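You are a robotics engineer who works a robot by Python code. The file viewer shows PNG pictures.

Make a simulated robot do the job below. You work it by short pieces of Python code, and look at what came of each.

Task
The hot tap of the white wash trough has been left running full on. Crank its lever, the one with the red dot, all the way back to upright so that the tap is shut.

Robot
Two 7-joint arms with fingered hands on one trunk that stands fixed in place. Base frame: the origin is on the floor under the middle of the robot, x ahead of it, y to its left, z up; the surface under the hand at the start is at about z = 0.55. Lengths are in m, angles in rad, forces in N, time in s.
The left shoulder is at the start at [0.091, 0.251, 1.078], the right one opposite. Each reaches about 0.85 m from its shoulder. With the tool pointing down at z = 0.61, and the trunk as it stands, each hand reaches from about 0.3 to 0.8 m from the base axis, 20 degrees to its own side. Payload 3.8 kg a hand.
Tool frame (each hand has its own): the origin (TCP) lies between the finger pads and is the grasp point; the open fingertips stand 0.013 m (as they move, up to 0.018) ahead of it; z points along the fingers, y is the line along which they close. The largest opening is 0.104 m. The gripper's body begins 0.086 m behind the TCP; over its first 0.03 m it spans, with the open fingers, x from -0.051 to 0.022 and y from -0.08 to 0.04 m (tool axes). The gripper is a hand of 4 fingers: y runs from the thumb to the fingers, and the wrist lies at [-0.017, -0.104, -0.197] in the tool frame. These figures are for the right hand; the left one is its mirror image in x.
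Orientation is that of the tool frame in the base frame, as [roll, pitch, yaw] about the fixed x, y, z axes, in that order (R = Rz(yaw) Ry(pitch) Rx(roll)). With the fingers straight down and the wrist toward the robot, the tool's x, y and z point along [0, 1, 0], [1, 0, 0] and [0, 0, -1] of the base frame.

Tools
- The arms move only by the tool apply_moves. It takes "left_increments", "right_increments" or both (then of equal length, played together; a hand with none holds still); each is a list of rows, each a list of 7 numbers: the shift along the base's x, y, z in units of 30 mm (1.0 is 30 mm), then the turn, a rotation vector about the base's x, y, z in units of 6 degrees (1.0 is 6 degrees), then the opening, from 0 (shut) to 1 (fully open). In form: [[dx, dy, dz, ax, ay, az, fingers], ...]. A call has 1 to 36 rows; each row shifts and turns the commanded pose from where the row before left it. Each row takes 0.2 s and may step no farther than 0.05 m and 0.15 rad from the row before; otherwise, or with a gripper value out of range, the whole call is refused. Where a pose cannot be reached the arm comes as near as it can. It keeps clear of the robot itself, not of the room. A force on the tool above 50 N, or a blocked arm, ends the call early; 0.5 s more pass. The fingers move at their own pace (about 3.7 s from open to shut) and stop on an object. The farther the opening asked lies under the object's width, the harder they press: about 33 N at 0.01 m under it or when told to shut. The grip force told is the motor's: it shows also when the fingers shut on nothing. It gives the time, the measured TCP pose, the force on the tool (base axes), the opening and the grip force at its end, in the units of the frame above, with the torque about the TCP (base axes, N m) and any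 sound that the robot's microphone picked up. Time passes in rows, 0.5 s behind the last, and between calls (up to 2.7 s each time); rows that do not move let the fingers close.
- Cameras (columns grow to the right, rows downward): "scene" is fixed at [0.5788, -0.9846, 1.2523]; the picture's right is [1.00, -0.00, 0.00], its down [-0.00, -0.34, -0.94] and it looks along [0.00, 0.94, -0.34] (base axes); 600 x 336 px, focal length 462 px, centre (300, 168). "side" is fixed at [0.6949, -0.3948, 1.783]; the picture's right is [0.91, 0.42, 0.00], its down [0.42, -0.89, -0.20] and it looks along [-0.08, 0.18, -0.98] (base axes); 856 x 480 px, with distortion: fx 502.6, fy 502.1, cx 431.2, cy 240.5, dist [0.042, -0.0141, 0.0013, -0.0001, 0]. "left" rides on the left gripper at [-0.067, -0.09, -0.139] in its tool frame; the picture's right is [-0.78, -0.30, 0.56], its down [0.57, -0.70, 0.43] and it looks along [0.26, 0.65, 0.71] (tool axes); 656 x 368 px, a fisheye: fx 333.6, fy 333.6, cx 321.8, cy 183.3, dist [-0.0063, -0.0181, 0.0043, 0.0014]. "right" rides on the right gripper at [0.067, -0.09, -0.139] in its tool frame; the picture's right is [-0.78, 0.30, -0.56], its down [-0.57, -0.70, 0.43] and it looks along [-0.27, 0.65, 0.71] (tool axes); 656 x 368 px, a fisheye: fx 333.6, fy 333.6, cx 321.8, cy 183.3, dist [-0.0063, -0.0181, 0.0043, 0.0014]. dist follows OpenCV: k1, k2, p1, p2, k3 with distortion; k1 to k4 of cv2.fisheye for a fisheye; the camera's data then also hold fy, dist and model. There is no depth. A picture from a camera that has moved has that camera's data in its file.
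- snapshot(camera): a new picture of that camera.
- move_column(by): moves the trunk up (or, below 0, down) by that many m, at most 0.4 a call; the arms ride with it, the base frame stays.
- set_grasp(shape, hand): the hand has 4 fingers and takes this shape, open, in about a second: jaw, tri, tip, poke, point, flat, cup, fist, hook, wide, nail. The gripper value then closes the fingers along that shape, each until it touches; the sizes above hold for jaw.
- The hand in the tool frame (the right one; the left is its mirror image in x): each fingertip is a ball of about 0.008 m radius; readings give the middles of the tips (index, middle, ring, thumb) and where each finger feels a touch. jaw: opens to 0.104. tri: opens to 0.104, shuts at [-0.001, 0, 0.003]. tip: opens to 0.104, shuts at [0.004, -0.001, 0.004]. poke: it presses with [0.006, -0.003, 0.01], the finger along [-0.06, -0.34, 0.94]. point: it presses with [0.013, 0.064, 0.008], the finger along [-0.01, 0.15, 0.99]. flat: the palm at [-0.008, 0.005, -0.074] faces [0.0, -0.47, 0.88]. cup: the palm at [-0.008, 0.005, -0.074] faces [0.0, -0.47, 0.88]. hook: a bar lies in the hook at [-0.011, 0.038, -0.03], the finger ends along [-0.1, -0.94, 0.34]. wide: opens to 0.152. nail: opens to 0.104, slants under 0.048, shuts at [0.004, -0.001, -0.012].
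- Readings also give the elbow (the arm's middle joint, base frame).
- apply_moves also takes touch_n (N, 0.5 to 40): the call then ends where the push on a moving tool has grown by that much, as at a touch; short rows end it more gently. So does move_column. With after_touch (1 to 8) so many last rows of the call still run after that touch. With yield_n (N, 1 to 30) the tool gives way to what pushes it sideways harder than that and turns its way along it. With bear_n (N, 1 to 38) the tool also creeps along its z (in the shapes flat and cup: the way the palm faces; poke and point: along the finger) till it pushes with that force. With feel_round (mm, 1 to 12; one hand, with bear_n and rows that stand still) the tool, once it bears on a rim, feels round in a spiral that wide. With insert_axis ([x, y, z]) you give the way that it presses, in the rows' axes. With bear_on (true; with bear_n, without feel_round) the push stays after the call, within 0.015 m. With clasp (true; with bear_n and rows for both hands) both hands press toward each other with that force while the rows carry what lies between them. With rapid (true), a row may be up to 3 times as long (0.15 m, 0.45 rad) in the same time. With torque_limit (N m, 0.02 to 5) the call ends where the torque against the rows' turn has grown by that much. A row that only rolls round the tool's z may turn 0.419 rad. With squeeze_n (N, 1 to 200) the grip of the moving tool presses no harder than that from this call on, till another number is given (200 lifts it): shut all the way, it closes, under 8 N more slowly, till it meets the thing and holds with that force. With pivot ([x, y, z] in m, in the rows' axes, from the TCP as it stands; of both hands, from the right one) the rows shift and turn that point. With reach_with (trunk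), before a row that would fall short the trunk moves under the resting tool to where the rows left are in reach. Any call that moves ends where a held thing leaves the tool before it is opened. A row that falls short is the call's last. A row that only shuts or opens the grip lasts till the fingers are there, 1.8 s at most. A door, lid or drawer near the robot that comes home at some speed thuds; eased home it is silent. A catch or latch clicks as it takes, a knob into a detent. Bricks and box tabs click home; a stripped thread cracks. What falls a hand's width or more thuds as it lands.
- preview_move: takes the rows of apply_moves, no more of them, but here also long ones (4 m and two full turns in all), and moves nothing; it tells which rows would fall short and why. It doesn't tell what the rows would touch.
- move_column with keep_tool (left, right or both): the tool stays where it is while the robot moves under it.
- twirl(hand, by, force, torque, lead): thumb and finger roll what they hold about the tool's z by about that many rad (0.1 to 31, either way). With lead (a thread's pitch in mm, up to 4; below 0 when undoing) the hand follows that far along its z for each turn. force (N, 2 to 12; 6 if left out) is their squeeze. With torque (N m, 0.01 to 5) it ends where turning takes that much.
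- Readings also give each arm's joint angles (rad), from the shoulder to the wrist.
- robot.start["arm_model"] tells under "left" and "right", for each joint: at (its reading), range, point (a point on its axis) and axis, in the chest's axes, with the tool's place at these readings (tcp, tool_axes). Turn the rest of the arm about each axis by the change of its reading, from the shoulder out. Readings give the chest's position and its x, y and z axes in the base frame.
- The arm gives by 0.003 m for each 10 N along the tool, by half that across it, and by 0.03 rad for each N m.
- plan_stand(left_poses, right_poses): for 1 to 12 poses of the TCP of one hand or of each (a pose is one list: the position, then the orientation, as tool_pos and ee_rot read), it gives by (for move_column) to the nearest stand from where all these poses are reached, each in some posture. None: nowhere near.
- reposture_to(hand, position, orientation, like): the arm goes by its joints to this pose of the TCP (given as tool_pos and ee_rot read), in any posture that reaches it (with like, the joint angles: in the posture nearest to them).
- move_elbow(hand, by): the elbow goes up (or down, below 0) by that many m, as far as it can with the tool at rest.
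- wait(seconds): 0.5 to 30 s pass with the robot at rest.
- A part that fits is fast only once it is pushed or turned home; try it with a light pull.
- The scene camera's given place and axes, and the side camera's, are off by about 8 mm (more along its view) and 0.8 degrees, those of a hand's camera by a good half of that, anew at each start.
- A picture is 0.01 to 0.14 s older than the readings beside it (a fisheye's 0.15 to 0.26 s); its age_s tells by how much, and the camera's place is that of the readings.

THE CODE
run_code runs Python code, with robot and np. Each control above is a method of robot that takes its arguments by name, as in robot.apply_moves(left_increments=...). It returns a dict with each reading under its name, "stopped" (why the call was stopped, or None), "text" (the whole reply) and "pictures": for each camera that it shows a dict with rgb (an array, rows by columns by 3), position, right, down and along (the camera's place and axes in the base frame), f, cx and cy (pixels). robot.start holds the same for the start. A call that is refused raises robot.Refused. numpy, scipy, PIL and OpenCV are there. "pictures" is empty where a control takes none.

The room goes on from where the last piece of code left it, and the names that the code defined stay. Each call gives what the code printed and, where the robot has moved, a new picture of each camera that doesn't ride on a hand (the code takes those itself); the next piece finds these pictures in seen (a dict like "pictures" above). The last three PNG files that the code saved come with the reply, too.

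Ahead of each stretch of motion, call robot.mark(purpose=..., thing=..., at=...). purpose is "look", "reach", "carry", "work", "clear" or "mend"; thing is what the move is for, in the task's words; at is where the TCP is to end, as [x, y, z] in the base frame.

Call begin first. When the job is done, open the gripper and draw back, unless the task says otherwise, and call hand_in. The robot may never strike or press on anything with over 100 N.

Request:
begin()

```text
The code runs in /workdir/runs/start0.
t: 0.0
left_tool_pos: [0.5974, -0.0106, 1.1358]
left_ee_rot: [-3.141, -0.002, 1.573]
left_contact_force: [-0.5, -0.8, -0.7]
left_torque: [0.01, 0.02, -0.02]
left_finger_gap: 0.1036
left_grasp_force: 0.0
left_shape: jaw
left_fingertips: [[-0.0126, 0.0596, 0.0034], [0.0107, 0.0595, 0.0044], [0.0346, 0.0602, -0.0005], [0.0001, -0.0596, 0.0012]]
left_joint angles: [1.885, -0.038, -0.831, 1.286, 0.766, -2.019, 0.923]
left_elbow: [0.4072, 0.2205, 1.1364]
right_tool_pos: [0.3963, -0.4467, 1.0408]
right_ee_rot: [-3.14, -0.001, 1.572]
right_contact_force: [0.4, 1.1, 0.4]
right_torque: [0.01, 0.0, 0.01]
right_finger_gap: 0.1041
right_grasp_force: 0.2
right_shape: jaw
right_fingertips: [[0.0113, 0.0583, 0.0029], [-0.0108, 0.0594, 0.0039], [-0.0356, 0.0595, 0.0], [-0.0007, -0.0603, 0.001]]
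right_joint angles: [0.188, 1.34, 0.812, 2.213, 1.51, -1.798, 0.478]
right_elbow: [0.1125, -0.5693, 1.0283]
trunk travel left (down, up): [-0.231, 0.525]
chest position: [0.0752, -0.0013, 1.0809]
chest axes: [[0.981, 0.0007, -0.1942], [-0.0004, 1.0, 0.0016], [0.1942, -0.0015, 0.981]]
at 0 s; pictures: scene, side
```

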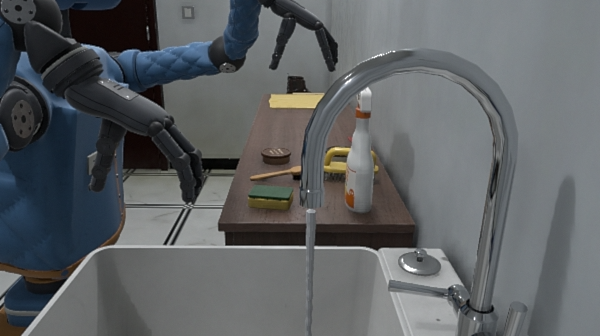

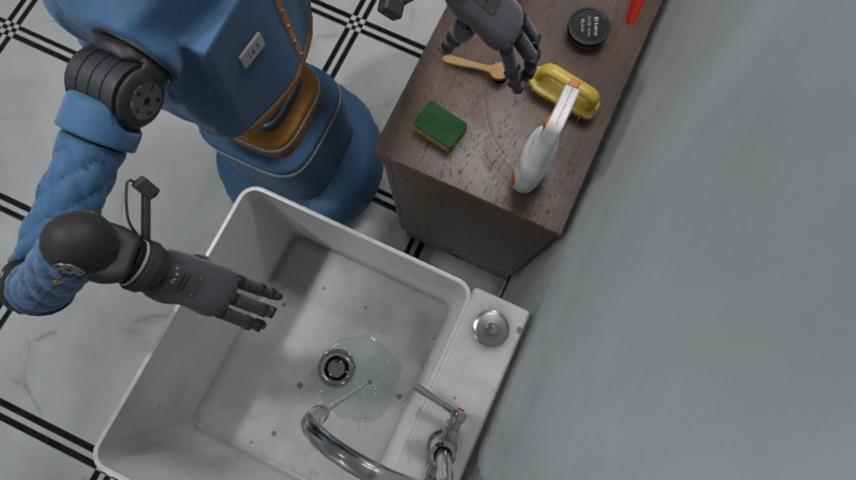

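```python
from PIL import Image
import cv2
print(robot.start.keys())
P=robot.start['pictures']
for k,v in P.items():
    print(k,{a:b for a,b in v.items() if a!='rgb'})
def crop(p,box,s,name):
    im=Image.fromarray(p['rgb']).crop(box)
    im=im.resize((im.width*s,im.height*s),Image.BICUBIC); im.save(name)
crop(P['scene'],(370,230,560,336),6,'a.png')
crop(P['side'],(390,360,510,480),8,'b.png')
r=robot.snapshot(camera='right')
print(r.keys())
print({a:b for a,b in r['pictures']['right'].items() if a!='rgb'})
crop(r['pictures']['right'],(0,0,656,368),2,'c.png')
print(robot.start['arm_model'])
```

```text
dict_keys(['stopped', 'text', 't', 'left_tool_pos', 'left_ee_rot', 'left_contact_force', 'left_torque', 'left_finger_gap', 'left_grasp_force', 'left_shape', 'left_fingertips', 'left_joint angles', 'left_elbow', 'right_tool_pos', 'right_ee_rot', 'right_contact_force', 'right_torque', 'right_finger_gap', 'right_grasp_force', 'right_shape', 'right_fingertips', 'right_joint angles', 'right_elbow', 'trunk travel left (down, up)', 'chest position', 'chest axes', 'pictures', 'arm_model'])
scene {'position': array([ 0.5788, -0.9846,  1.2523]), 'right': array([ 1.    , -0.0035,  0.    ]), 'down': array([-0.0012, -0.3414, -0.9399]), 'along': array([ 0.0033,  0.9399, -0.3414]), 'f': 461.6, 'cx': 300.0, 'cy': 168.0, 'age_s': 0.035}
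right {'position': array([ 0.3076, -0.3797,  1.1813]), 'right': array([ 0.2983, -0.7759,  0.5558]), 'down': array([-0.702, -0.573, -0.423]), 'along': array([ 0.6467, -0.264 , -0.7156]), 'f': 333.6, 'cx': 321.8, 'cy': 183.3, 'fy': 333.6, 'dist': array([-0.0063, -0.0181,  0.0043,  0.0014]), 'model': 'fisheye', 'age_s': 0.2}
left {'position': array([ 0.5081, -0.0778,  1.2752]), 'right': array([-0.2945, -0.7756, -0.5584]), 'down': array([-0.7024,  0.5718, -0.4238]), 'along': array([ 0.648 ,  0.2674, -0.7132]), 'f': 333.6, 'cx': 321.8, 'cy': 183.3, 'fy': 333.6, 'dist': array([-0.0063, -0.0181,  0.0043,  0.0014]), 'model': 'fisheye', 'age_s': 0.205}
side {'position': array([ 0.6949, -0.3948,  1.783 ]), 'right': array([0.9058, 0.4236, 0.    ]), 'down': array([ 0.4154, -0.8882, -0.1965]), 'along': array([-0.0833,  0.178 , -0.9805]), 'f': 502.6, 'cx': 431.2, 'cy': 240.5, 'fy': 502.1, 'dist': array([ 0.042 , -0.0141,  0.0013, -0.0001,  0.    ]), 'model': 'radial', 'age_s': 0.037}
dict_keys(['stopped', 'text', 'taken', 'pictures'])
{'position': array([ 0.3076, -0.3797,  1.1813]), 'right': array([ 0.2983, -0.7759,  0.5558]), 'down': array([-0.702, -0.573, -0.423]), 'along': array([ 0.6467, -0.264 , -0.7156]), 'f': 333.6, 'cx': 321.8, 'cy': 183.3, 'fy': 333.6, 'dist': array([-0.0063, -0.0181,  0.0043,  0.0014]), 'model': 'fisheye', 'age_s': 0.2}
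{'left': {'at': [1.88513, -0.0377, -0.83008, 1.28631, 0.76672, -2.019, 0.92345], 'range': [[-1.15192, 2.96706], [-0.40143, 2.56563], [-2.56563, 2.56563], [0.03491, 2.51327], [-2.86234, 2.86234], [-2.00713, 2.00713], [-3.00197, 3.00197]], 'point': [[0.0158, 0.1834, 0.0], [0.0159, 0.2524, -0.0001], [0.1077, 0.2488, 0.0302], [0.3149, 0.2185, 0.1194], [0.3474, 0.1553, 0.1893], [0.3551, 0.0101, 0.3301], [0.3962, 0.01, 0.2935]], 'axis': [[-0.0003, -1.0, 0.0016], [-0.3127, 0.0016, 0.9499], [-0.9492, 0.0375, -0.3125], [0.2064, -0.6755, -0.7079], [-0.0382, 0.7174, -0.6956], [-0.5296, -0.6049, -0.5947], [-0.7471, 0.0007, 0.6647]], 'slides': [False, False, False, False, False, False, False], 'tcp': [0.4962, -0.0069, 0.1579], 'tool_axes': [[-0.001, 1.0, -0.0021], [0.9805, 0.0013, 0.1966], [0.1966, -0.0019, -0.9805]]}, 'right': {'at': [0.18884, 1.33989, 0.8121, 2.2136, 1.50988, -1.79804, 0.47909], 'range': [[-1.15192, 2.96706], [-0.40143, 2.56563], [-2.56563, 2.56563], [0.03491, 2.51327], [-2.86234, 2.86234], [-2.00713, 2.00713], [-3.00197, 3.00197]], 'point': [[0.0157, -0.1799, 0.0006], [0.0157, -0.2489, 0.0007], [0.0199, -0.3431, -0.0208], [0.0457, -0.5677, -0.0468], [0.095, -0.5507, 0.0382], [0.1772, -0.4593, 0.199], [0.2183, -0.4594, 0.1624]], 'axis': [[-0.0003, -1.0, 0.0016], [-0.9815, 0.0, -0.1914], [0.0435, -0.9738, -0.223], [-0.8405, -0.1563, 0.5188], [0.4062, 0.4518, 0.7943], [0.3067, -0.8862, 0.3472], [0.7472, -0.0018, -0.6646]], 'slides': [False, False, False, False, False, False, False], 'tcp': [0.3183, -0.443, 0.0268], 'tool_axes': [[-0.0004, 1.0, -0.0032], [0.9805, 0.001, 0.1967], [0.1967, -0.0031, -0.9805]]}}
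at 0 s; pictures: a.png, b.png, c.png
```

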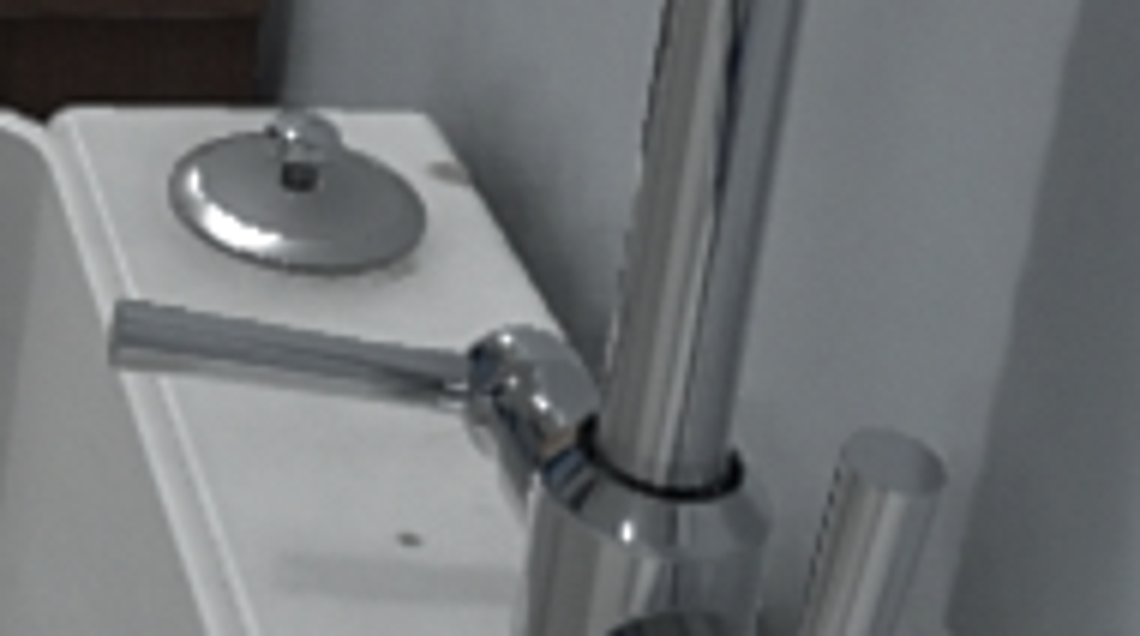

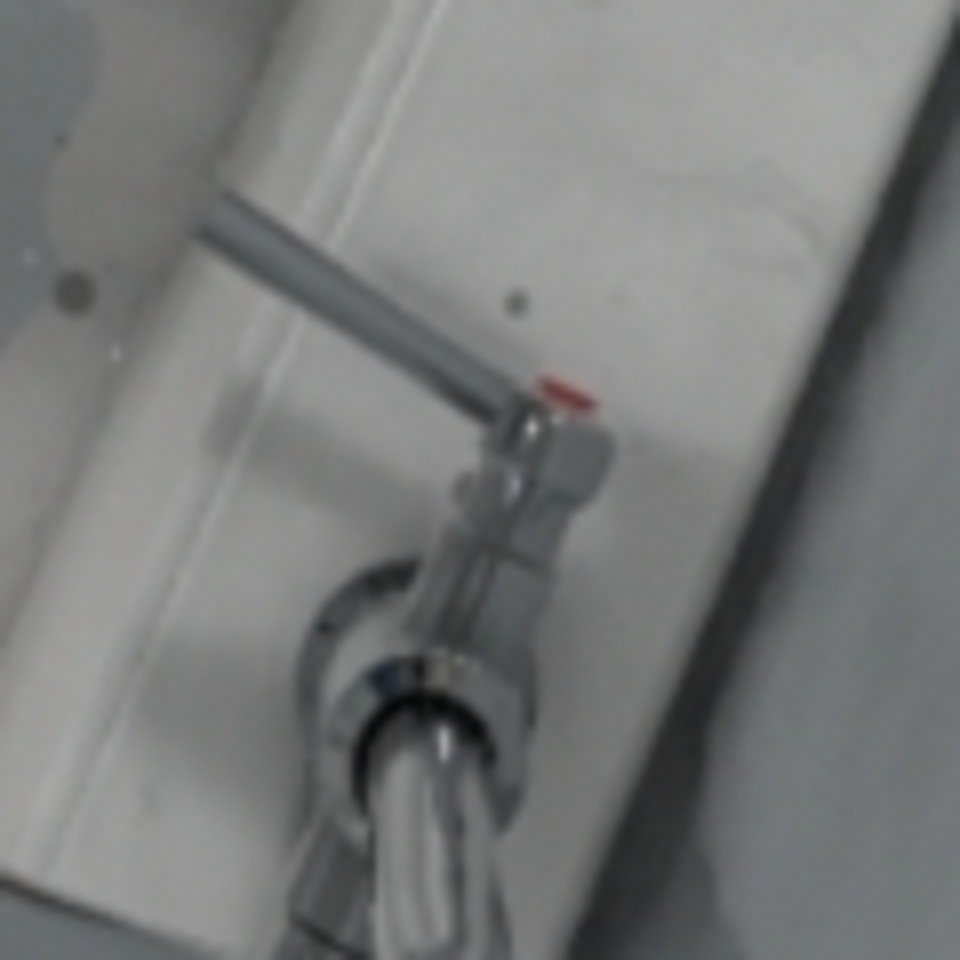

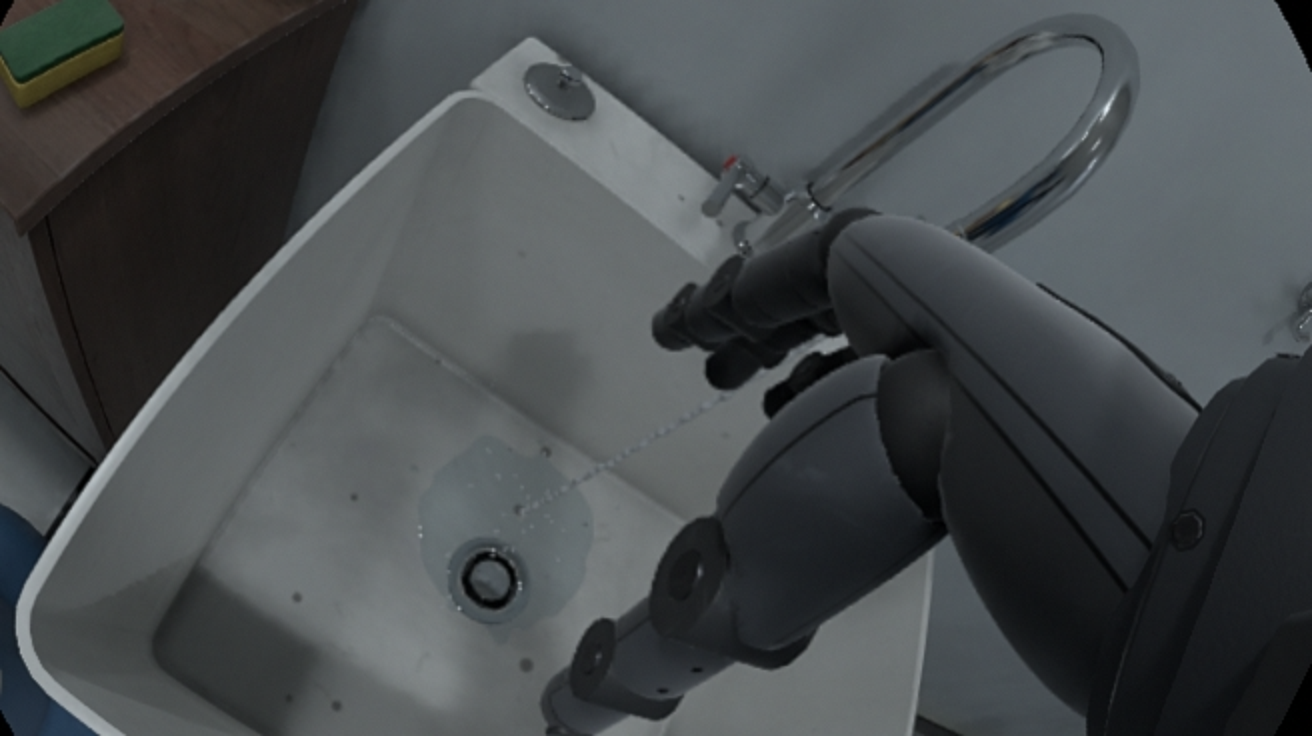

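```python
R0=r['pictures']['right']
def KD(p):
    K=np.array([[p['f'],0,p['cx']],[0,p.get('fy',p['f']),p['cy']],[0,0,1.]])
    return K,np.array(p.get('dist',np.zeros(5)),float)
def ray(p,u,v):
    K,D=KD(p); pt=np.array([[[u,v]]],float)
    if p.get('model')=='fisheye': x,y=cv2.fisheye.undistortPoints(pt,K,D)[0,0]
    else: x,y=cv2.undistortPoints(pt,K,D)[0,0]
    d=x*np.array(p['right'])+y*np.array(p['down'])+np.array(p['along'])
    return np.array(p['position']),d/np.linalg.norm(d)
def proj(p,X):
    X=np.atleast_2d(X)-np.array(p['position'])
    c=np.stack([X@p['right'],X@p['down'],X@p['along']],1)
    K,D=KD(p)
    if p.get('model')=='fisheye': return cv2.fisheye.projectPoints(c[:,None,:],np.zeros(3),np.zeros(3),K,D)[0][:,0]
    return cv2.projectPoints(c,np.zeros(3),np.zeros(3),K,D)[0][:,0]
def tri(obs):
    A=np.zeros((3,3));b=np.zeros(3);rs=[ray(*o) for o in obs]
    for o,d in rs:
        M=np.eye(3)-np.outer(d,d);A+=M;b+=M@o
    X=np.linalg.solve(A,b)
    return X.round(4),[round(float(np.linalg.norm(np.cross(X-o,d))),4) for o,d in rs]
def onz(p,u,v,z):
    o,d=ray(p,u,v);return (o+d*(z-o[2])/d[2]).round(4)
S=P['scene'];D_=P['side']
sc=lambda u,v:(S,370+u/6-.5,230+v/6-.5)
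sd=lambda u,v:(D_,390+u/8-.5,360+v/8-.5)
rr=lambda u,v:(R0,u/2-.5,v/2-.5)
print('tip',tri([sc(115,333),sd(208,213)]),tri([sc(115,333),sd(208,213),rr(711,208)]))
print('hub',tri([sc(530,385),sd(548,447)]),tri([sc(530,385),sd(548,447),rr(742,177)]))
print('red',tri([sd(567,396),rr(729,162)]))
print('plug knob',tri([sc(303,138),(D_,491.5,328.5)]),tri([sc(303,138),(D_,491.5,328.5),rr(569,76)]))
print('collar',tri([sc(662,455),sd(425,765)]),tri([sc(662,455),sd(425,765),rr(820,197)]))
print('corner',tri([sc(428,114),(D_,529,312)]),tri([sc(428,114),(D_,529,312),rr(532,37)]))
print('outlet',tri([(S,311,207),(D_,320,413)]))
crop(R0,(330,55,450,145),9,'a.png')
crop(P['left'],(0,0,656,368),2,'b.png')
crop(P['scene'],(0,0,600,336),2,'c.png')
```

```text
tip (array([ 0.6992, -0.4719,  0.9034]), [0.003, 0.003]) (array([ 0.7006, -0.4747,  0.9144]), [0.0094, 0.0034, 0.0082])
hub (array([ 0.7847, -0.4844,  0.8989]), [0.0018, 0.0018]) (array([ 0.7838, -0.489 ,  0.9077]), [0.0058, 0.0051, 0.0059])
red (array([ 0.7839, -0.4738,  0.9162]), [0.0013, 0.0013])
plug knob (array([ 0.7796, -0.3277,  0.8672]), [0.0036, 0.0036]) (array([ 0.7804, -0.3303,  0.8778]), [0.0098, 0.002, 0.0084])
collar (array([ 0.7852, -0.5464,  0.9271]), [0.0008, 0.0008]) (array([ 0.7849, -0.549 ,  0.9384]), [0.0084, 0.0042, 0.0083])
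corner (array([ 0.8332, -0.2686,  0.8407]), [0.0033, 0.0033]) (array([ 0.833 , -0.2739,  0.8541]), [0.0109, 0.003, 0.0094])
outlet (array([ 0.5941, -0.5471,  1.0498]), [0.0023, 0.0023])
at 0 s; pictures: a.png, b.png, c.png
```

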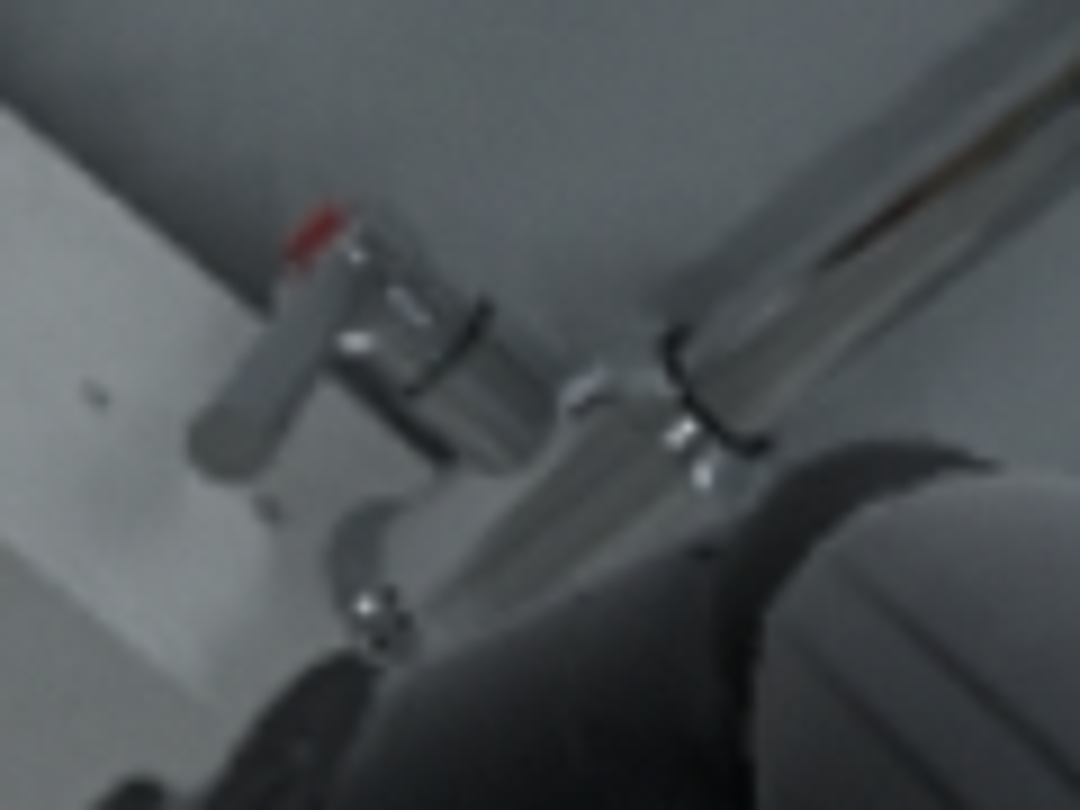

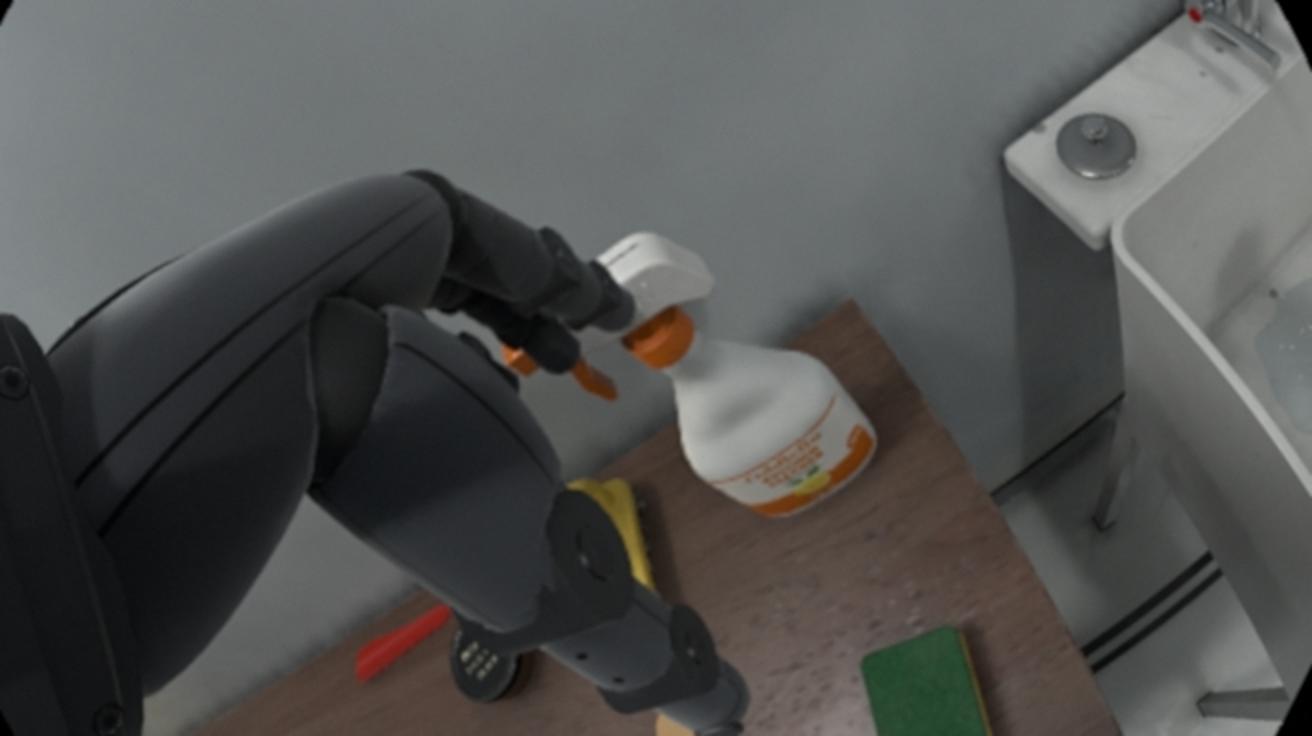

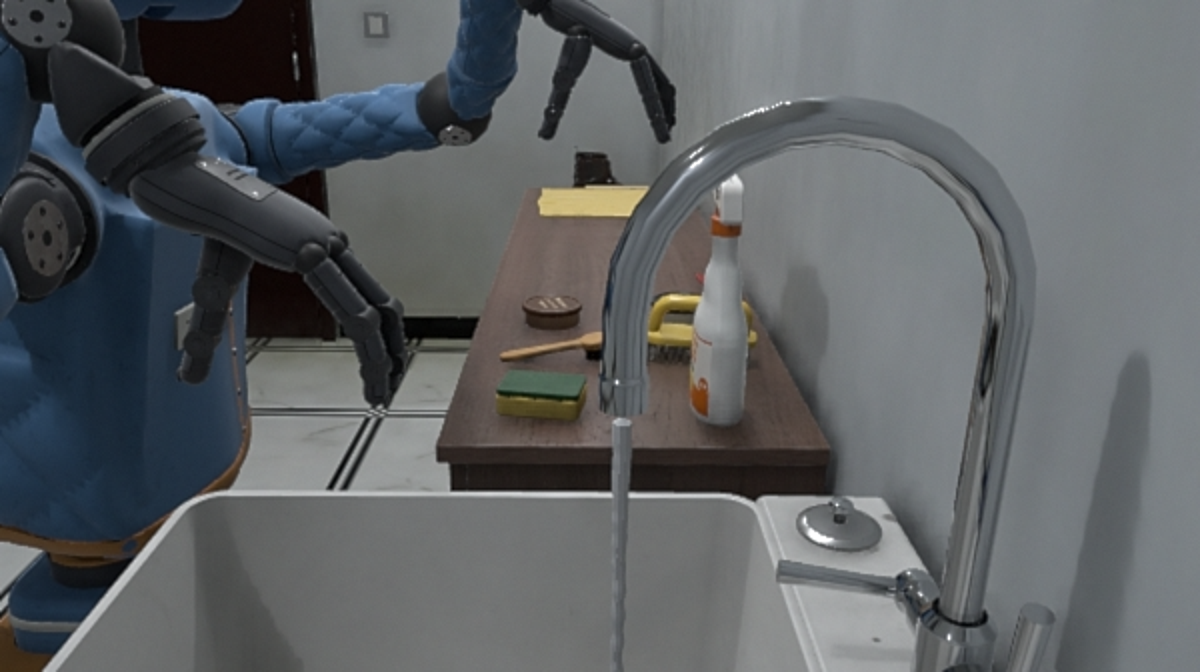

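```python
L0=P['left']
crop(L0,(490,0,656,130),7,'a.png')
from scipy.spatial.transform import Rotation as Rot
from PIL import ImageDraw
st=robot.start
def Rm(e): return Rot.from_euler('xyz',e).as_matrix()
def tips(s,h): return np.array(s[h+'_tool_pos'])+np.array(s[h+'_fingertips'])@Rm(s[h+'_ee_rot']).T
def cropm(p,box,s,name,pts=None,gain=1.0):
    im=Image.fromarray(np.clip(p['rgb']*float(gain),0,255).astype(np.uint8)).crop(box)
    im=im.resize((im.width*s,im.height*s),Image.BICUBIC)
    if pts is not None:
        d=ImageDraw.Draw(im)
        for u,v in proj(p,np.array(pts,float)):
            x=(u+.5-box[0])*s;y=(v+.5-box[1])*s
            d.ellipse((x-3,y-3,x+3,y+3),fill=(0,255,0))
    if name: im.save(name)
    return im
T=np.vstack([tips(st,'left'),tips(st,'right')])
print(T)
cropm(S,(70,0,370,220),4,'b.png',T,1.5)
a=cropm(D_,(190,250,300,350),6,None,T,1.5);b=cropm(D_,(435,5,555,105),6,None,T,1.5)
im=Image.new('RGB',(a.width+b.width,a.height));im.paste(a,(0,0));im.paste(b,(a.width,0));im.save('c.png')
```

```text
[[ 6.57025581e-01 -2.30617392e-02  1.13233949e+00]
 [ 6.56873639e-01  2.39935796e-04  1.13138615e+00]
 [ 6.57523895e-01  2.41315798e-02  1.13633352e+00]
 [ 5.37799218e-01 -1.06290115e-02  1.13463552e+00]
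 [ 4.54581660e-01 -4.35326853e-01  1.03781845e+00]
 [ 4.55706665e-01 -4.57424502e-01  1.03679460e+00]
 [ 4.55842732e-01 -4.82228243e-01  1.04066964e+00]
 [ 3.35999369e-01 -4.47471678e-01  1.03989534e+00]]
at 0 s; pictures: a.png, b.png, c.png
```

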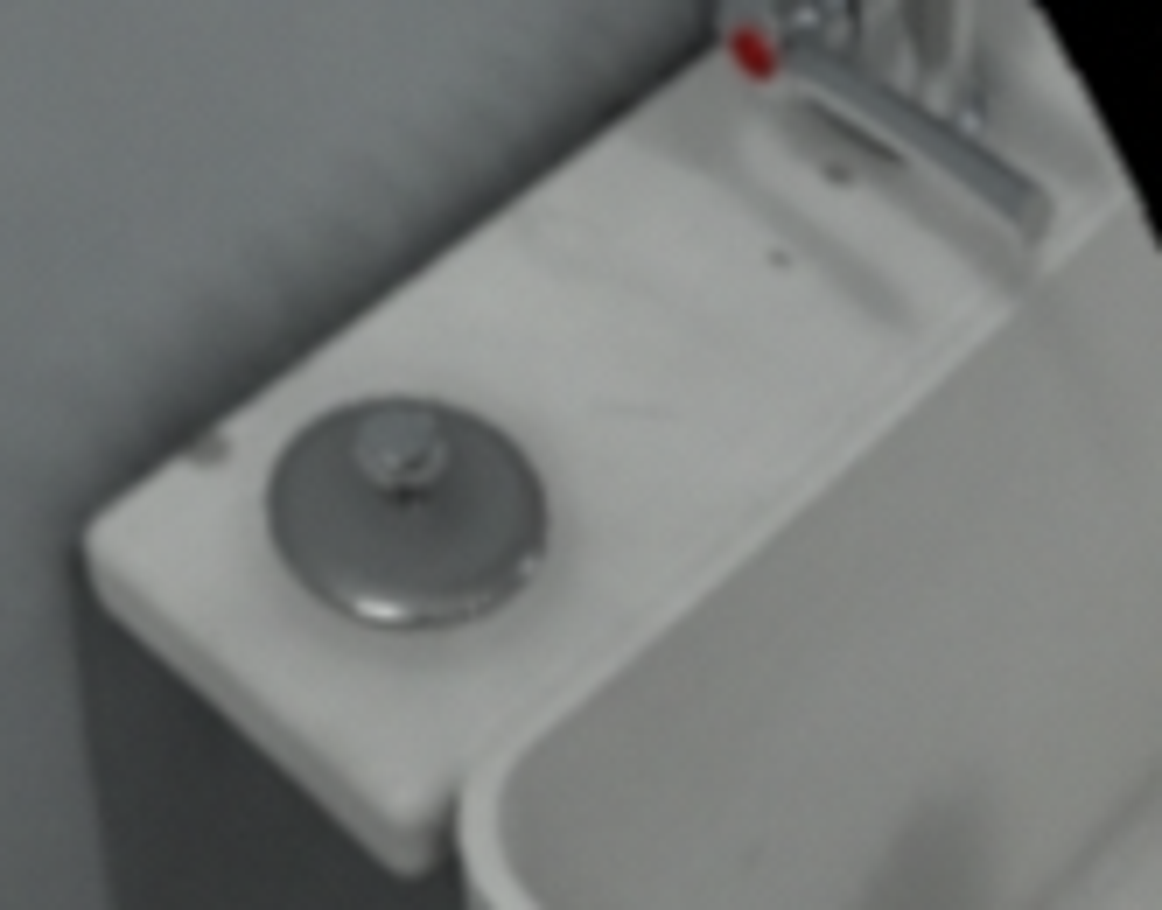

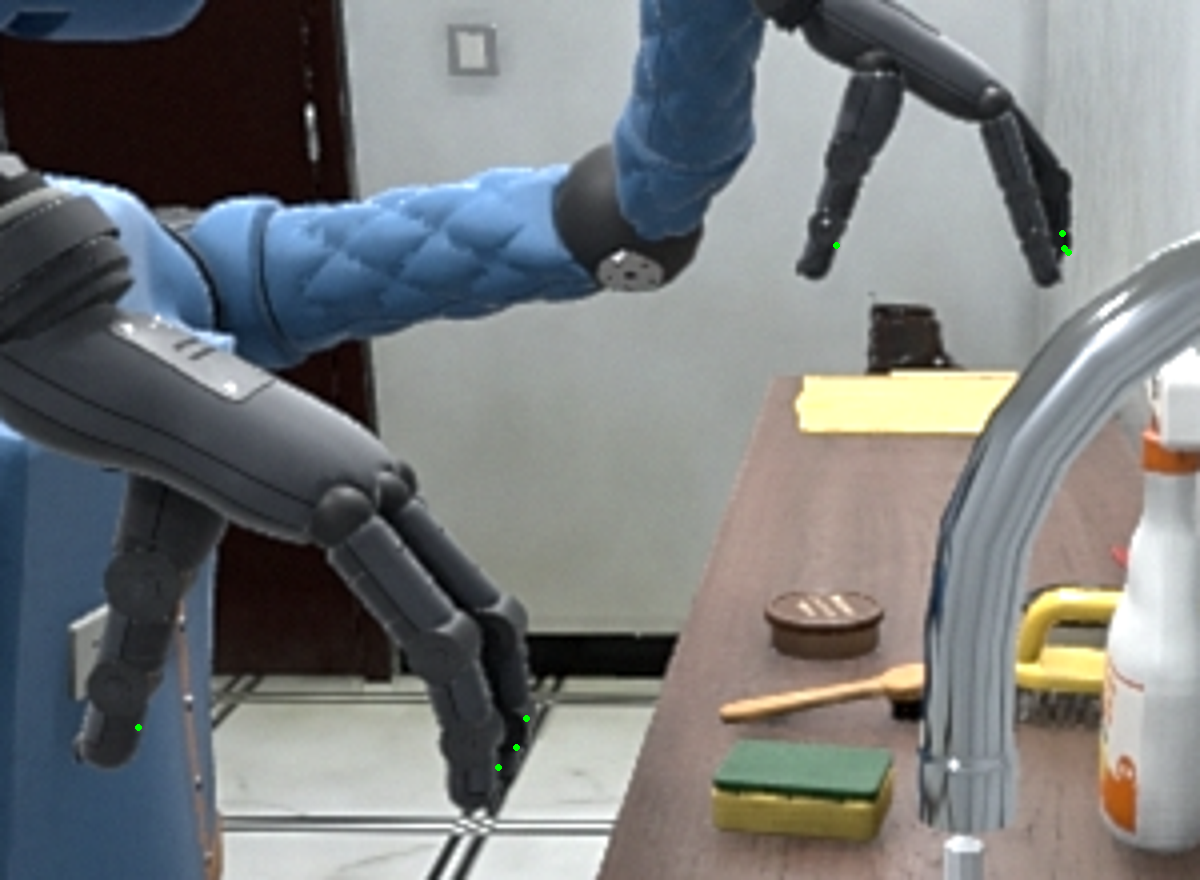

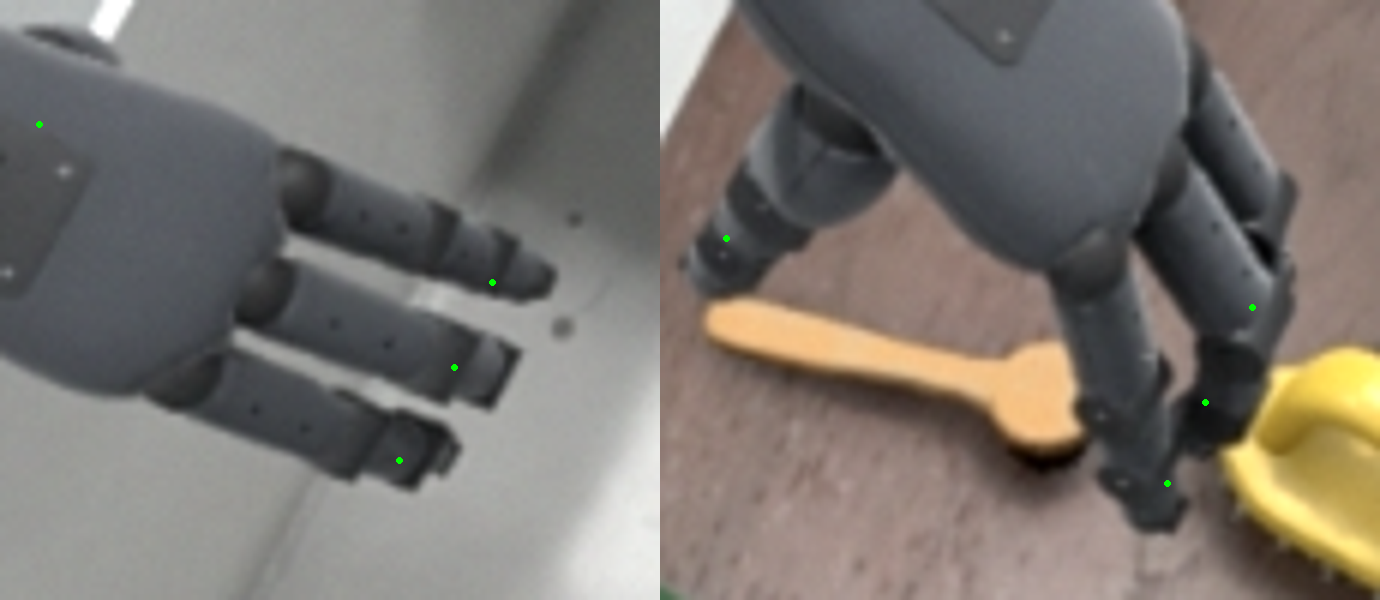

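```python
from scipy.optimize import least_squares
lc=lambda u,v:(L0,490+u/7-.5,v/7-.5)
rc=lambda u,v:(R0,330+u/9-.5,55+v/9-.5)
ll=lambda u,v:(L0,u/2-.5,v/2-.5)
s2=lambda u,v:(S,u/2-.5,v/2-.5)
s4=lambda u,v:(S,70+u/4-.5,v/4-.5)
S['n']='scene';D_['n']='side';L0['n']='left';R0['n']='right'
pts={
'tip':[sc(115,333),sd(208,213),rc(226,445),lc(1036,222)],
'red':[sd(567,395),rc(314,236),lc(752,52)],
'knob':[sc(303,138),(D_,491.5,328.5),rr(569,76),lc(399,447)],
'collar':[sc(662,455),sd(425,765),rc(725,385)],
'corner':[sc(428,114),(D_,529,312),rr(532,37),lc(86,537)],
'spot1':[sc(408,540),sd(516,302),rc(95,395),lc(779,259)],
'spot2':[sc(447,172),(D_,519,330),lc(206,449)],
'spot3':[sd(467,490),rc(268,510),lc(837,173)],
'sp1':[s4(893,750),(D_,467,124),ll(951,627)],
'tab1':[s2(437,447),(D_,374,151),rr(17,213)],
'tab2':[s2(830,449),(D_,560,235),ll(852,299)],
'hub':[sc(528,375),sd(552,435),rc(360,275)],
}
known=[(T[7],s4(108,742)),(T[6],s4(472,785)),(T[3],s4(815,264)),(T[0],s4(1047,271)),
(T[4],(D_,190+522/6-.5,250+273/6-.5)),(T[0],(D_,435+(1160-660)/6-.5,5+495/6-.5)),(T[3],(D_,435+(718-660)/6-.5,5+265/6-.5))]
names=['scene','side','left','right']
def corr(p,c):
    A=np.stack([p['right'],p['down'],p['along']],1)
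    A2=A@Rot.from_rotvec(c[3:]).as_matrix()
    q=dict(p);q['position']=np.array(p['position'])+A@c[:3];q['right'],q['down'],q['along']=A2.T
    return q
def solve():
    ks=list(pts)
    x0=np.concatenate([np.zeros(24)]+[tri(pts[k])[0] for k in ks])
    def f(x):
        C=dict(zip(names,x[:24].reshape(4,6)));X=x[24:].reshape(-1,3);res=[]
        for n in names:
            s=1 if n in('scene','side') else .55
            res+=list(C[n][:3]/(np.array([.005,.005,.008])*s))+list(C[n][3:]/(.009*s))
        for k,Xk in zip(ks,X):
            for p,u,v in pts[k]: res+=list((proj(corr(p,C[p['n']]),Xk)[0]-[u,v])/(1.5 if k in('hub','collar','sp1','tab1','tab2') else .7))
        for Xk,(p,u,v) in known: res+=list((proj(corr(p,C[p['n']]),Xk)[0]-[u,v])/2.0)
        return np.array(res)
    o=least_squares(f,x0,loss='soft_l1',x_scale=.01)
    cov=np.linalg.inv(o.jac.T@o.jac);sg=np.sqrt(np.diag(cov))[24:].reshape(-1,3)
    C=dict(zip(names,o.x[:24].reshape(4,6)));X=dict(zip(ks,o.x[24:].reshape(-1,3)))
    for n in names: print(n,C[n].round(4))
    for k,s in zip(ks,sg): print(k,X[k].round(4),s.round(4),[ (proj(corr(p,C[p['n']]),X[k])[0]-[u,v]).round(1).tolist() for p,u,v in pts[k]])
    print([(proj(corr(p,C[p['n']]),Xk)[0]-[u,v]).round(1).tolist() for Xk,(p,u,v) in known])
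    return C,X
C,X=solve()
Sc=corr(S,C['scene']);Dc=corr(D_,C['side']);Rc=corr(R0,C['right'])
print('outlet',tri([(Sc,311,207),(Dc,320,413)]))
def ony(p,u,v,y):
    o,d=ray(p,u,v);return (o+d*(y-o[1])/d[1]).round(4)
yc=X['collar'][1]
for uv in [(311,207),(313,150),(345,90),(415,59),(480,90),(504,150),(483,300)]: print(ony(Sc,*uv,yc))
for y in (-.61,-.62,-.63): print('cold tip',ony(Sc,*sc(893,460)[1:],y))
```

```text
scene [-0.0001 -0.0019  0.0013  0.0091  0.0137 -0.0095]
side [ 0.0001 -0.0004 -0.0168 -0.002  -0.0008 -0.0006]
left [ 0.0009  0.001   0.005  -0.0025  0.0024  0.0046]
right [-0.0001  0.003   0.0009 -0.0016 -0.0002 -0.0015]
tip [ 0.7033 -0.477   0.9172] [0.0021 0.0023 0.0026] [[-0.1, 0.1], [-0.2, -0.2], [-0.1, 0.2], [-0.3, -0.4]]
red [ 0.7877 -0.479   0.9108] [0.0026 0.0024 0.0032] [[-0.2, 0.1], [0.0, -0.2], [-0.1, 0.2]]
knob [ 0.7851 -0.3318  0.8817] [0.0023 0.0022 0.003 ] [[0.1, 0.1], [0.4, -0.4], [0.8, -0.1], [0.4, 0.5]]
collar [ 0.7884 -0.5522  0.9422] [0.0028 0.0029 0.0034] [[-0.1, -0.6], [0.1, 0.7], [-0.8, 0.7]]
corner [ 0.8384 -0.2743  0.8569] [0.0026 0.0023 0.0033] [[-0.2, 0.1], [0.2, 0.3], [-0.6, -0.1], [0.1, -0.3]]
spot1 [ 0.7747 -0.4703  0.8597] [0.0024 0.0024 0.0031] [[-0.0, -0.2], [0.0, -0.0], [0.1, 0.4], [-0.2, 0.0]]
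spot2 [ 0.8334 -0.3119  0.8604] [0.0026 0.0023 0.0034] [[0.6, -0.2], [0.0, -0.2], [0.5, 0.3]]
spot3 [ 0.7813 -0.5108  0.8607] [0.0027 0.0026 0.0035] [[0.1, 0.0], [-0.0, -0.0], [0.1, -0.0]]
sp1 [ 0.5777 -0.0241  0.8706] [0.005  0.0094 0.006 ] [[-1.2, -0.2], [-9.4, 14.5], [-13.5, -0.4]]
tab1 [ 0.4256 -0.1005  0.819 ] [0.0027 0.0043 0.005 ] [[1.1, -0.6], [-0.3, -0.5], [0.2, 0.6]]
tab2 [ 0.8404 -0.101   0.8188] [0.0034 0.0033 0.005 ] [[0.5, -0.1], [0.4, -0.7], [0.9, 0.1]]
hub [ 0.7881 -0.4878  0.9136] [0.0029 0.0029 0.0036] [[-0.6, 0.7], [-0.1, 0.5], [0.0, -2.2]]
[[-0.5, 0.2], [-0.5, 0.5], [0.0, 0.2], [-0.0, 1.0], [-0.9, -0.5], [-0.3, 1.0], [1.6, -0.8]]
outlet (array([ 0.5977, -0.5528,  1.06  ]), [0.0005, 0.0005])
[ 0.5982 -0.5522  1.0596]
[ 0.5988 -0.5522  1.1204]
[ 0.6274 -0.5522  1.1794]
[ 0.6903 -0.5522  1.2085]
[ 0.7543 -0.5522  1.1808]
[ 0.7864 -0.5522  1.1222]
[ 0.7911 -0.5522  0.9485]
cold tip [ 0.7979 -0.61    0.9826]
cold tip [ 0.792  -0.62    0.9899]
cold tip [ 0.7862 -0.63    0.9972]
at 0 s; pictures: none, as the robot has not moved
```

```python
del pts['sp1']
C,X=solve()
HUB=np.array([0.788,-0.488,0.912])
Rdown=np.array([[0,1,0],[1,0,0],[0,0,-1.]]).T
def rv(v): return Rot.from_rotvec(v).as_matrix()
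Ra=rv([-np.radians(60),0,0])@rv([0,-np.radians(14),0])@Rdown
print(Ra.T.round(3))
def rows_from(p0,R0_,poses,g=1.0):
    rows=[];p=np.array(p0,float);R=R0_
    for q,Q in poses:
        rows.append(list((q-p)/.03)+list(Rot.from_matrix(Q@R.T).as_rotvec()/np.radians(6))+[g]);p=q;R=Q
    return [[float(a) for a in r_] for r_ in rows]
FC=np.array([0.013,0.061,-0.012])
p0=np.array(st['right_tool_pos']);Rs=Rm(st['right_ee_rot'])
pre=np.array([0.665,-0.478,0.892])-Ra@FC
print(pre, 'wrist',pre+Ra@[-0.017,-0.104,-0.197],'cam',pre+Ra@[0.067,-0.09,-0.139])
def line(p0,R0_,p1,R1,n):
    w=Rot.from_matrix(R1@R0_.T).as_rotvec();out=[]
    for i in range(1,n+1):
        t=i/n;s=.5*t+.5*(3*t*t-2*t**3)
        out.append((p0+(p1-p0)*s,rv(w*s)@R0_))
    return out
ps=line(p0,Rs,pre,Ra,14)
o=robot.preview_move(right_increments=rows_from(p0,Rs,ps));print(o)
arc=[]
for a in np.linspace(-17,78,12):
    Q=rv([0,np.radians(25)*(a+17)/95,0])@Ra
    f=np.array([HUB[0]-.07*np.cos(np.radians(a)),-0.479,HUB[2]+.07*np.sin(np.radians(a))])
    arc.append((f-Q@FC,Q))
o=robot.preview_move(right_increments=rows_from(p0,Rs,ps+arc));print(o)
# own model of the arm: where the elbow goes with least joint motion
am=st['arm_model']['right'];CH=np.array(st['chest axes']).T;CP=np.array(st['chest position'])
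def fk(q):
    R=np.eye(3);t=np.zeros(3);J=[]
    for a,pt,ax,qi in zip(am['at'],am['point'],am['axis'],q):
        pt=np.array(pt);ax=np.array(ax)/np.linalg.norm(ax)
        J.append(CP+CH@(R@pt+t))
        Q=rv(ax*(qi-a));t=t+R@(pt-Q@pt);R=R@Q
    return CP+CH@(R@am['tcp']+t),CH@R@np.array(am['tool_axes']).T,np.array(J)
q=np.array(am['at'])
for i,(p,Q) in enumerate(ps+arc):
    q0=q.copy()
    def f(q):
        a,b,_=fk(q);return np.concatenate([(a-p)*100,Rot.from_matrix(b@Q.T).as_rotvec()*30,(q-q0)*.3])
    q=least_squares(f,q0).x
    if i%3==1: print(i,q.round(2),fk(q)[2][3].round(3),fk(q)[2][5].round(3))
```

```text
scene [-0.001  -0.0024  0.0019  0.0081  0.015  -0.0093]
side [-0.0002  0.0004 -0.0181 -0.0009 -0.0004  0.0015]
left [ 0.0022  0.0013  0.0035 -0.0041  0.0012  0.002 ]
right [ 0.0002  0.0031  0.0005 -0.0021  0.0002 -0.0016]
tip [ 0.703  -0.4774  0.9176] [0.0021 0.0022 0.0027] [[-0.1, 0.0], [-0.1, -0.1], [-0.1, 0.2], [-0.3, -0.3]]
red [ 0.7874 -0.4795  0.9111] [0.0026 0.0024 0.0032] [[-0.1, 0.1], [0.1, -0.2], [-0.1, 0.2]]
knob [ 0.7849 -0.3323  0.8817] [0.0023 0.0022 0.0031] [[0.1, 0.1], [0.2, -0.4], [0.8, -0.1], [0.2, 0.4]]
collar [ 0.7879 -0.5527  0.9426] [0.0028 0.0029 0.0034] [[-0.0, -0.6], [0.2, 0.7], [-0.7, 0.7]]
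corner [ 0.8383 -0.2748  0.8568] [0.0026 0.0023 0.0034] [[-0.3, 0.1], [-0.0, 0.4], [-0.6, -0.0], [-0.1, -0.5]]
spot1 [ 0.7744 -0.4707  0.86  ] [0.0024 0.0023 0.0031] [[-0.0, -0.2], [0.1, 0.0], [0.1, 0.4], [-0.2, 0.1]]
spot2 [ 0.8333 -0.3124  0.8603] [0.0026 0.0023 0.0034] [[0.6, -0.2], [-0.1, -0.2], [0.3, 0.2]]
spot3 [ 0.781  -0.5112  0.8611] [0.0027 0.0025 0.0035] [[0.1, 0.0], [-0.0, -0.1], [0.2, 0.0]]
tab1 [ 0.4256 -0.0998  0.8182] [0.0027 0.0042 0.005 ] [[1.0, -0.5], [-0.2, -0.2], [-0.0, 0.5]]
tab2 [ 0.8406 -0.1011  0.8179] [0.0034 0.0034 0.005 ] [[0.4, 0.1], [0.2, -0.7], [0.5, -0.1]]
hub [ 0.7878 -0.4883  0.9139] [0.0029 0.0028 0.0036] [[-0.6, 0.7], [-0.1, 0.5], [0.1, -2.2]]
[[-0.7, 0.2], [-0.5, 0.6], [-0.2, -0.1], [-0.2, 0.7], [-0.5, -0.2], [-0.8, 1.1], [1.2, -0.4]]
[[ 0.     0.5   -0.866]
 [ 0.97   0.21   0.121]
 [ 0.242 -0.84  -0.485]]
[ 0.60871502 -0.50736375  0.89005794] wrist [ 0.46014565 -0.3721136   0.98777456] cam [ 0.48776126 -0.37591789  0.8885833 ]
{'stopped': None, 'text': 'every row is in reach\nright fingertips at the last pose, as now bent (base frame): [[0.666, -0.49, 0.888], [0.667, -0.502, 0.907], [0.665, -0.511, 0.93], [0.55, -0.52, 0.884]]', 'every row is in reach': '', 'right fingertips at the last pose, as now bent (base frame)': [[0.666, -0.49, 0.888], [0.667, -0.502, 0.907], [0.665, -0.511, 0.93], [0.55, -0.52, 0.884]], 'pictures': {}}
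{'stopped': None, 'text': 'every row is in reach\nright fingertips at the last pose, as now bent (base frame): [[0.771, -0.491, 0.976], [0.781, -0.503, 0.993], [0.789, -0.512, 1.014], [0.665, -0.521, 1.022]]', 'every row is in reach': '', 'right fingertips at the last pose, as now bent (base frame)': [[0.771, -0.491, 0.976], [0.781, -0.503, 0.993], [0.789, -0.512, 1.014], [0.665, -0.521, 1.022]], 'pictures': {}}
1 [ 0.14  1.37  0.73  2.22  1.39 -1.7   0.43] [ 0.111 -0.57   1.031] [ 0.309 -0.451  1.221]
4 [ 0.04  1.48  0.56  2.24  1.13 -1.49  0.42] [ 0.114 -0.573  1.062] [ 0.347 -0.423  1.176]
7 [-0.22  1.76  0.43  2.2   0.78 -1.22  0.63] [ 0.144 -0.565  1.133] [ 0.39  -0.396  1.111]
10 [-0.57  2.01  0.45  2.08  0.44 -1.17  0.88] [ 0.212 -0.537  1.167] [ 0.431 -0.379  1.04 ]
13 [-0.78  2.15  0.47  1.94  0.26 -1.2   1.  ] [ 0.262 -0.512  1.163] [ 0.46  -0.373  0.987]
16 [-0.79  2.29  0.52  1.72  0.49 -1.04  0.85] [ 0.291 -0.482  1.182] [ 0.521 -0.373  1.024]
19 [-0.7   2.35  0.52  1.63  0.76 -0.98  0.6 ] [ 0.291 -0.47   1.207] [ 0.543 -0.373  1.077]
22 [-0.7   2.44  0.56  1.44  1.05 -0.94  0.29] [ 0.306 -0.447  1.219] [ 0.58  -0.374  1.122]
25 [-0.81  2.55  0.65  1.13  1.33 -0.96 -0.06] [ 0.337 -0.415  1.209] [ 0.628 -0.374  1.154]
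at 0 s; pictures: scene, side
```

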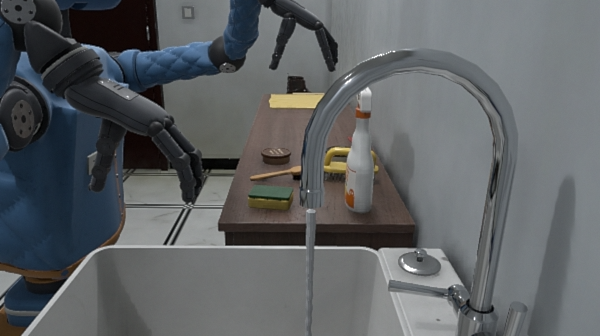

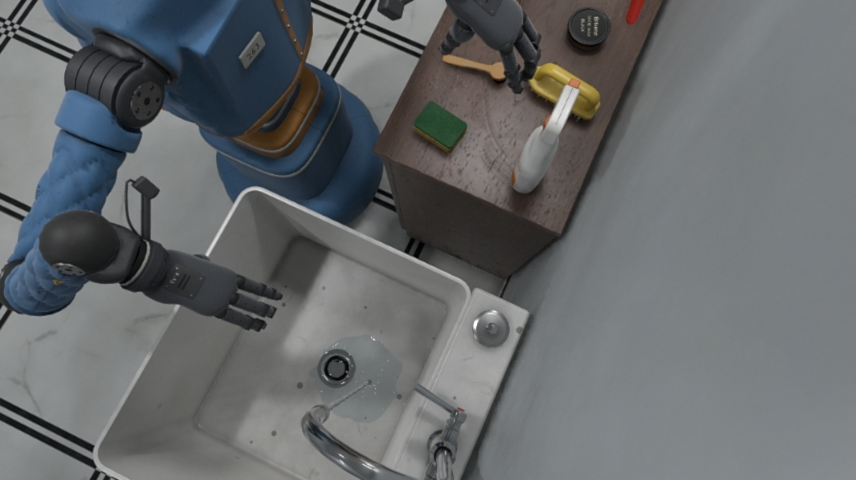

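```python
robot.mark(purpose='reach',thing='hot tap lever with the red dot',at=[float(a) for a in pre])
o=robot.set_grasp(shape='point',hand='right');print(o['text'])
def snap(n):
    p=robot.snapshot(camera=n)['pictures'][n];p['n']=n;return p
s_=snap('scene');d_=snap('side');r_=snap('right')
T=tips(o,'right')
cropm(corr(s_,C['scene']),(20,40,260,230),4,'a.png',T,1.5)
cropm(corr(d_,C['side']),(150,230,310,350),6,'b.png',T,1.5)
cropm(corr(r_,C['right']),(0,0,656,368),2,'c.png',T,1.5)
```

```text
t: 1.6
left_tool_pos: [0.5978, -0.0108, 1.1355]
left_ee_rot: [-3.141, -0.002, 1.573]
left_contact_force: [0.5, -0.4, 0.4]
left_torque: [0.01, 0.0, 0.02]
left_finger_gap: 0.1036
left_grasp_force: 0.1
left_shape: jaw
left_fingertips: [[-0.0126, 0.0596, 0.0034], [0.0107, 0.0595, 0.0044], [0.0346, 0.0602, -0.0005], [0.0001, -0.0596, 0.0012]]
left_joint angles: [1.885, -0.038, -0.831, 1.285, 0.766, -2.019, 0.922]
left_elbow: [0.4102, 0.2151, 1.1386]
right_tool_pos: [0.3958, -0.447, 1.0409]
right_ee_rot: [-3.14, -0.002, 1.572]
right_contact_force: [-0.1, -0.1, -0.3]
right_torque: [-0.01, 0.02, -0.03]
right_finger_gap: 0.0
right_grasp_force: 0.0
right_shape: point
right_fingertips: [[0.0132, 0.0635, -0.0004], [-0.011, -0.0077, -0.0512], [-0.03, -0.0101, -0.0593], [0.0212, 0.0389, -0.0191]]
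right_joint angles: [0.188, 1.34, 0.813, 2.213, 1.511, -1.799, 0.478]
right_elbow: [0.1125, -0.5693, 1.0283]
trunk travel left (down, up): [-0.231, 0.525]
chest position: [0.0751, -0.0014, 1.0809]
chest axes: [[0.981, 0.0003, -0.1942], [0.0, 1.0, 0.0016], [0.1942, -0.0016, 0.981]]
at 2 s; pictures: scene, side, a.png, b.png, c.png
```

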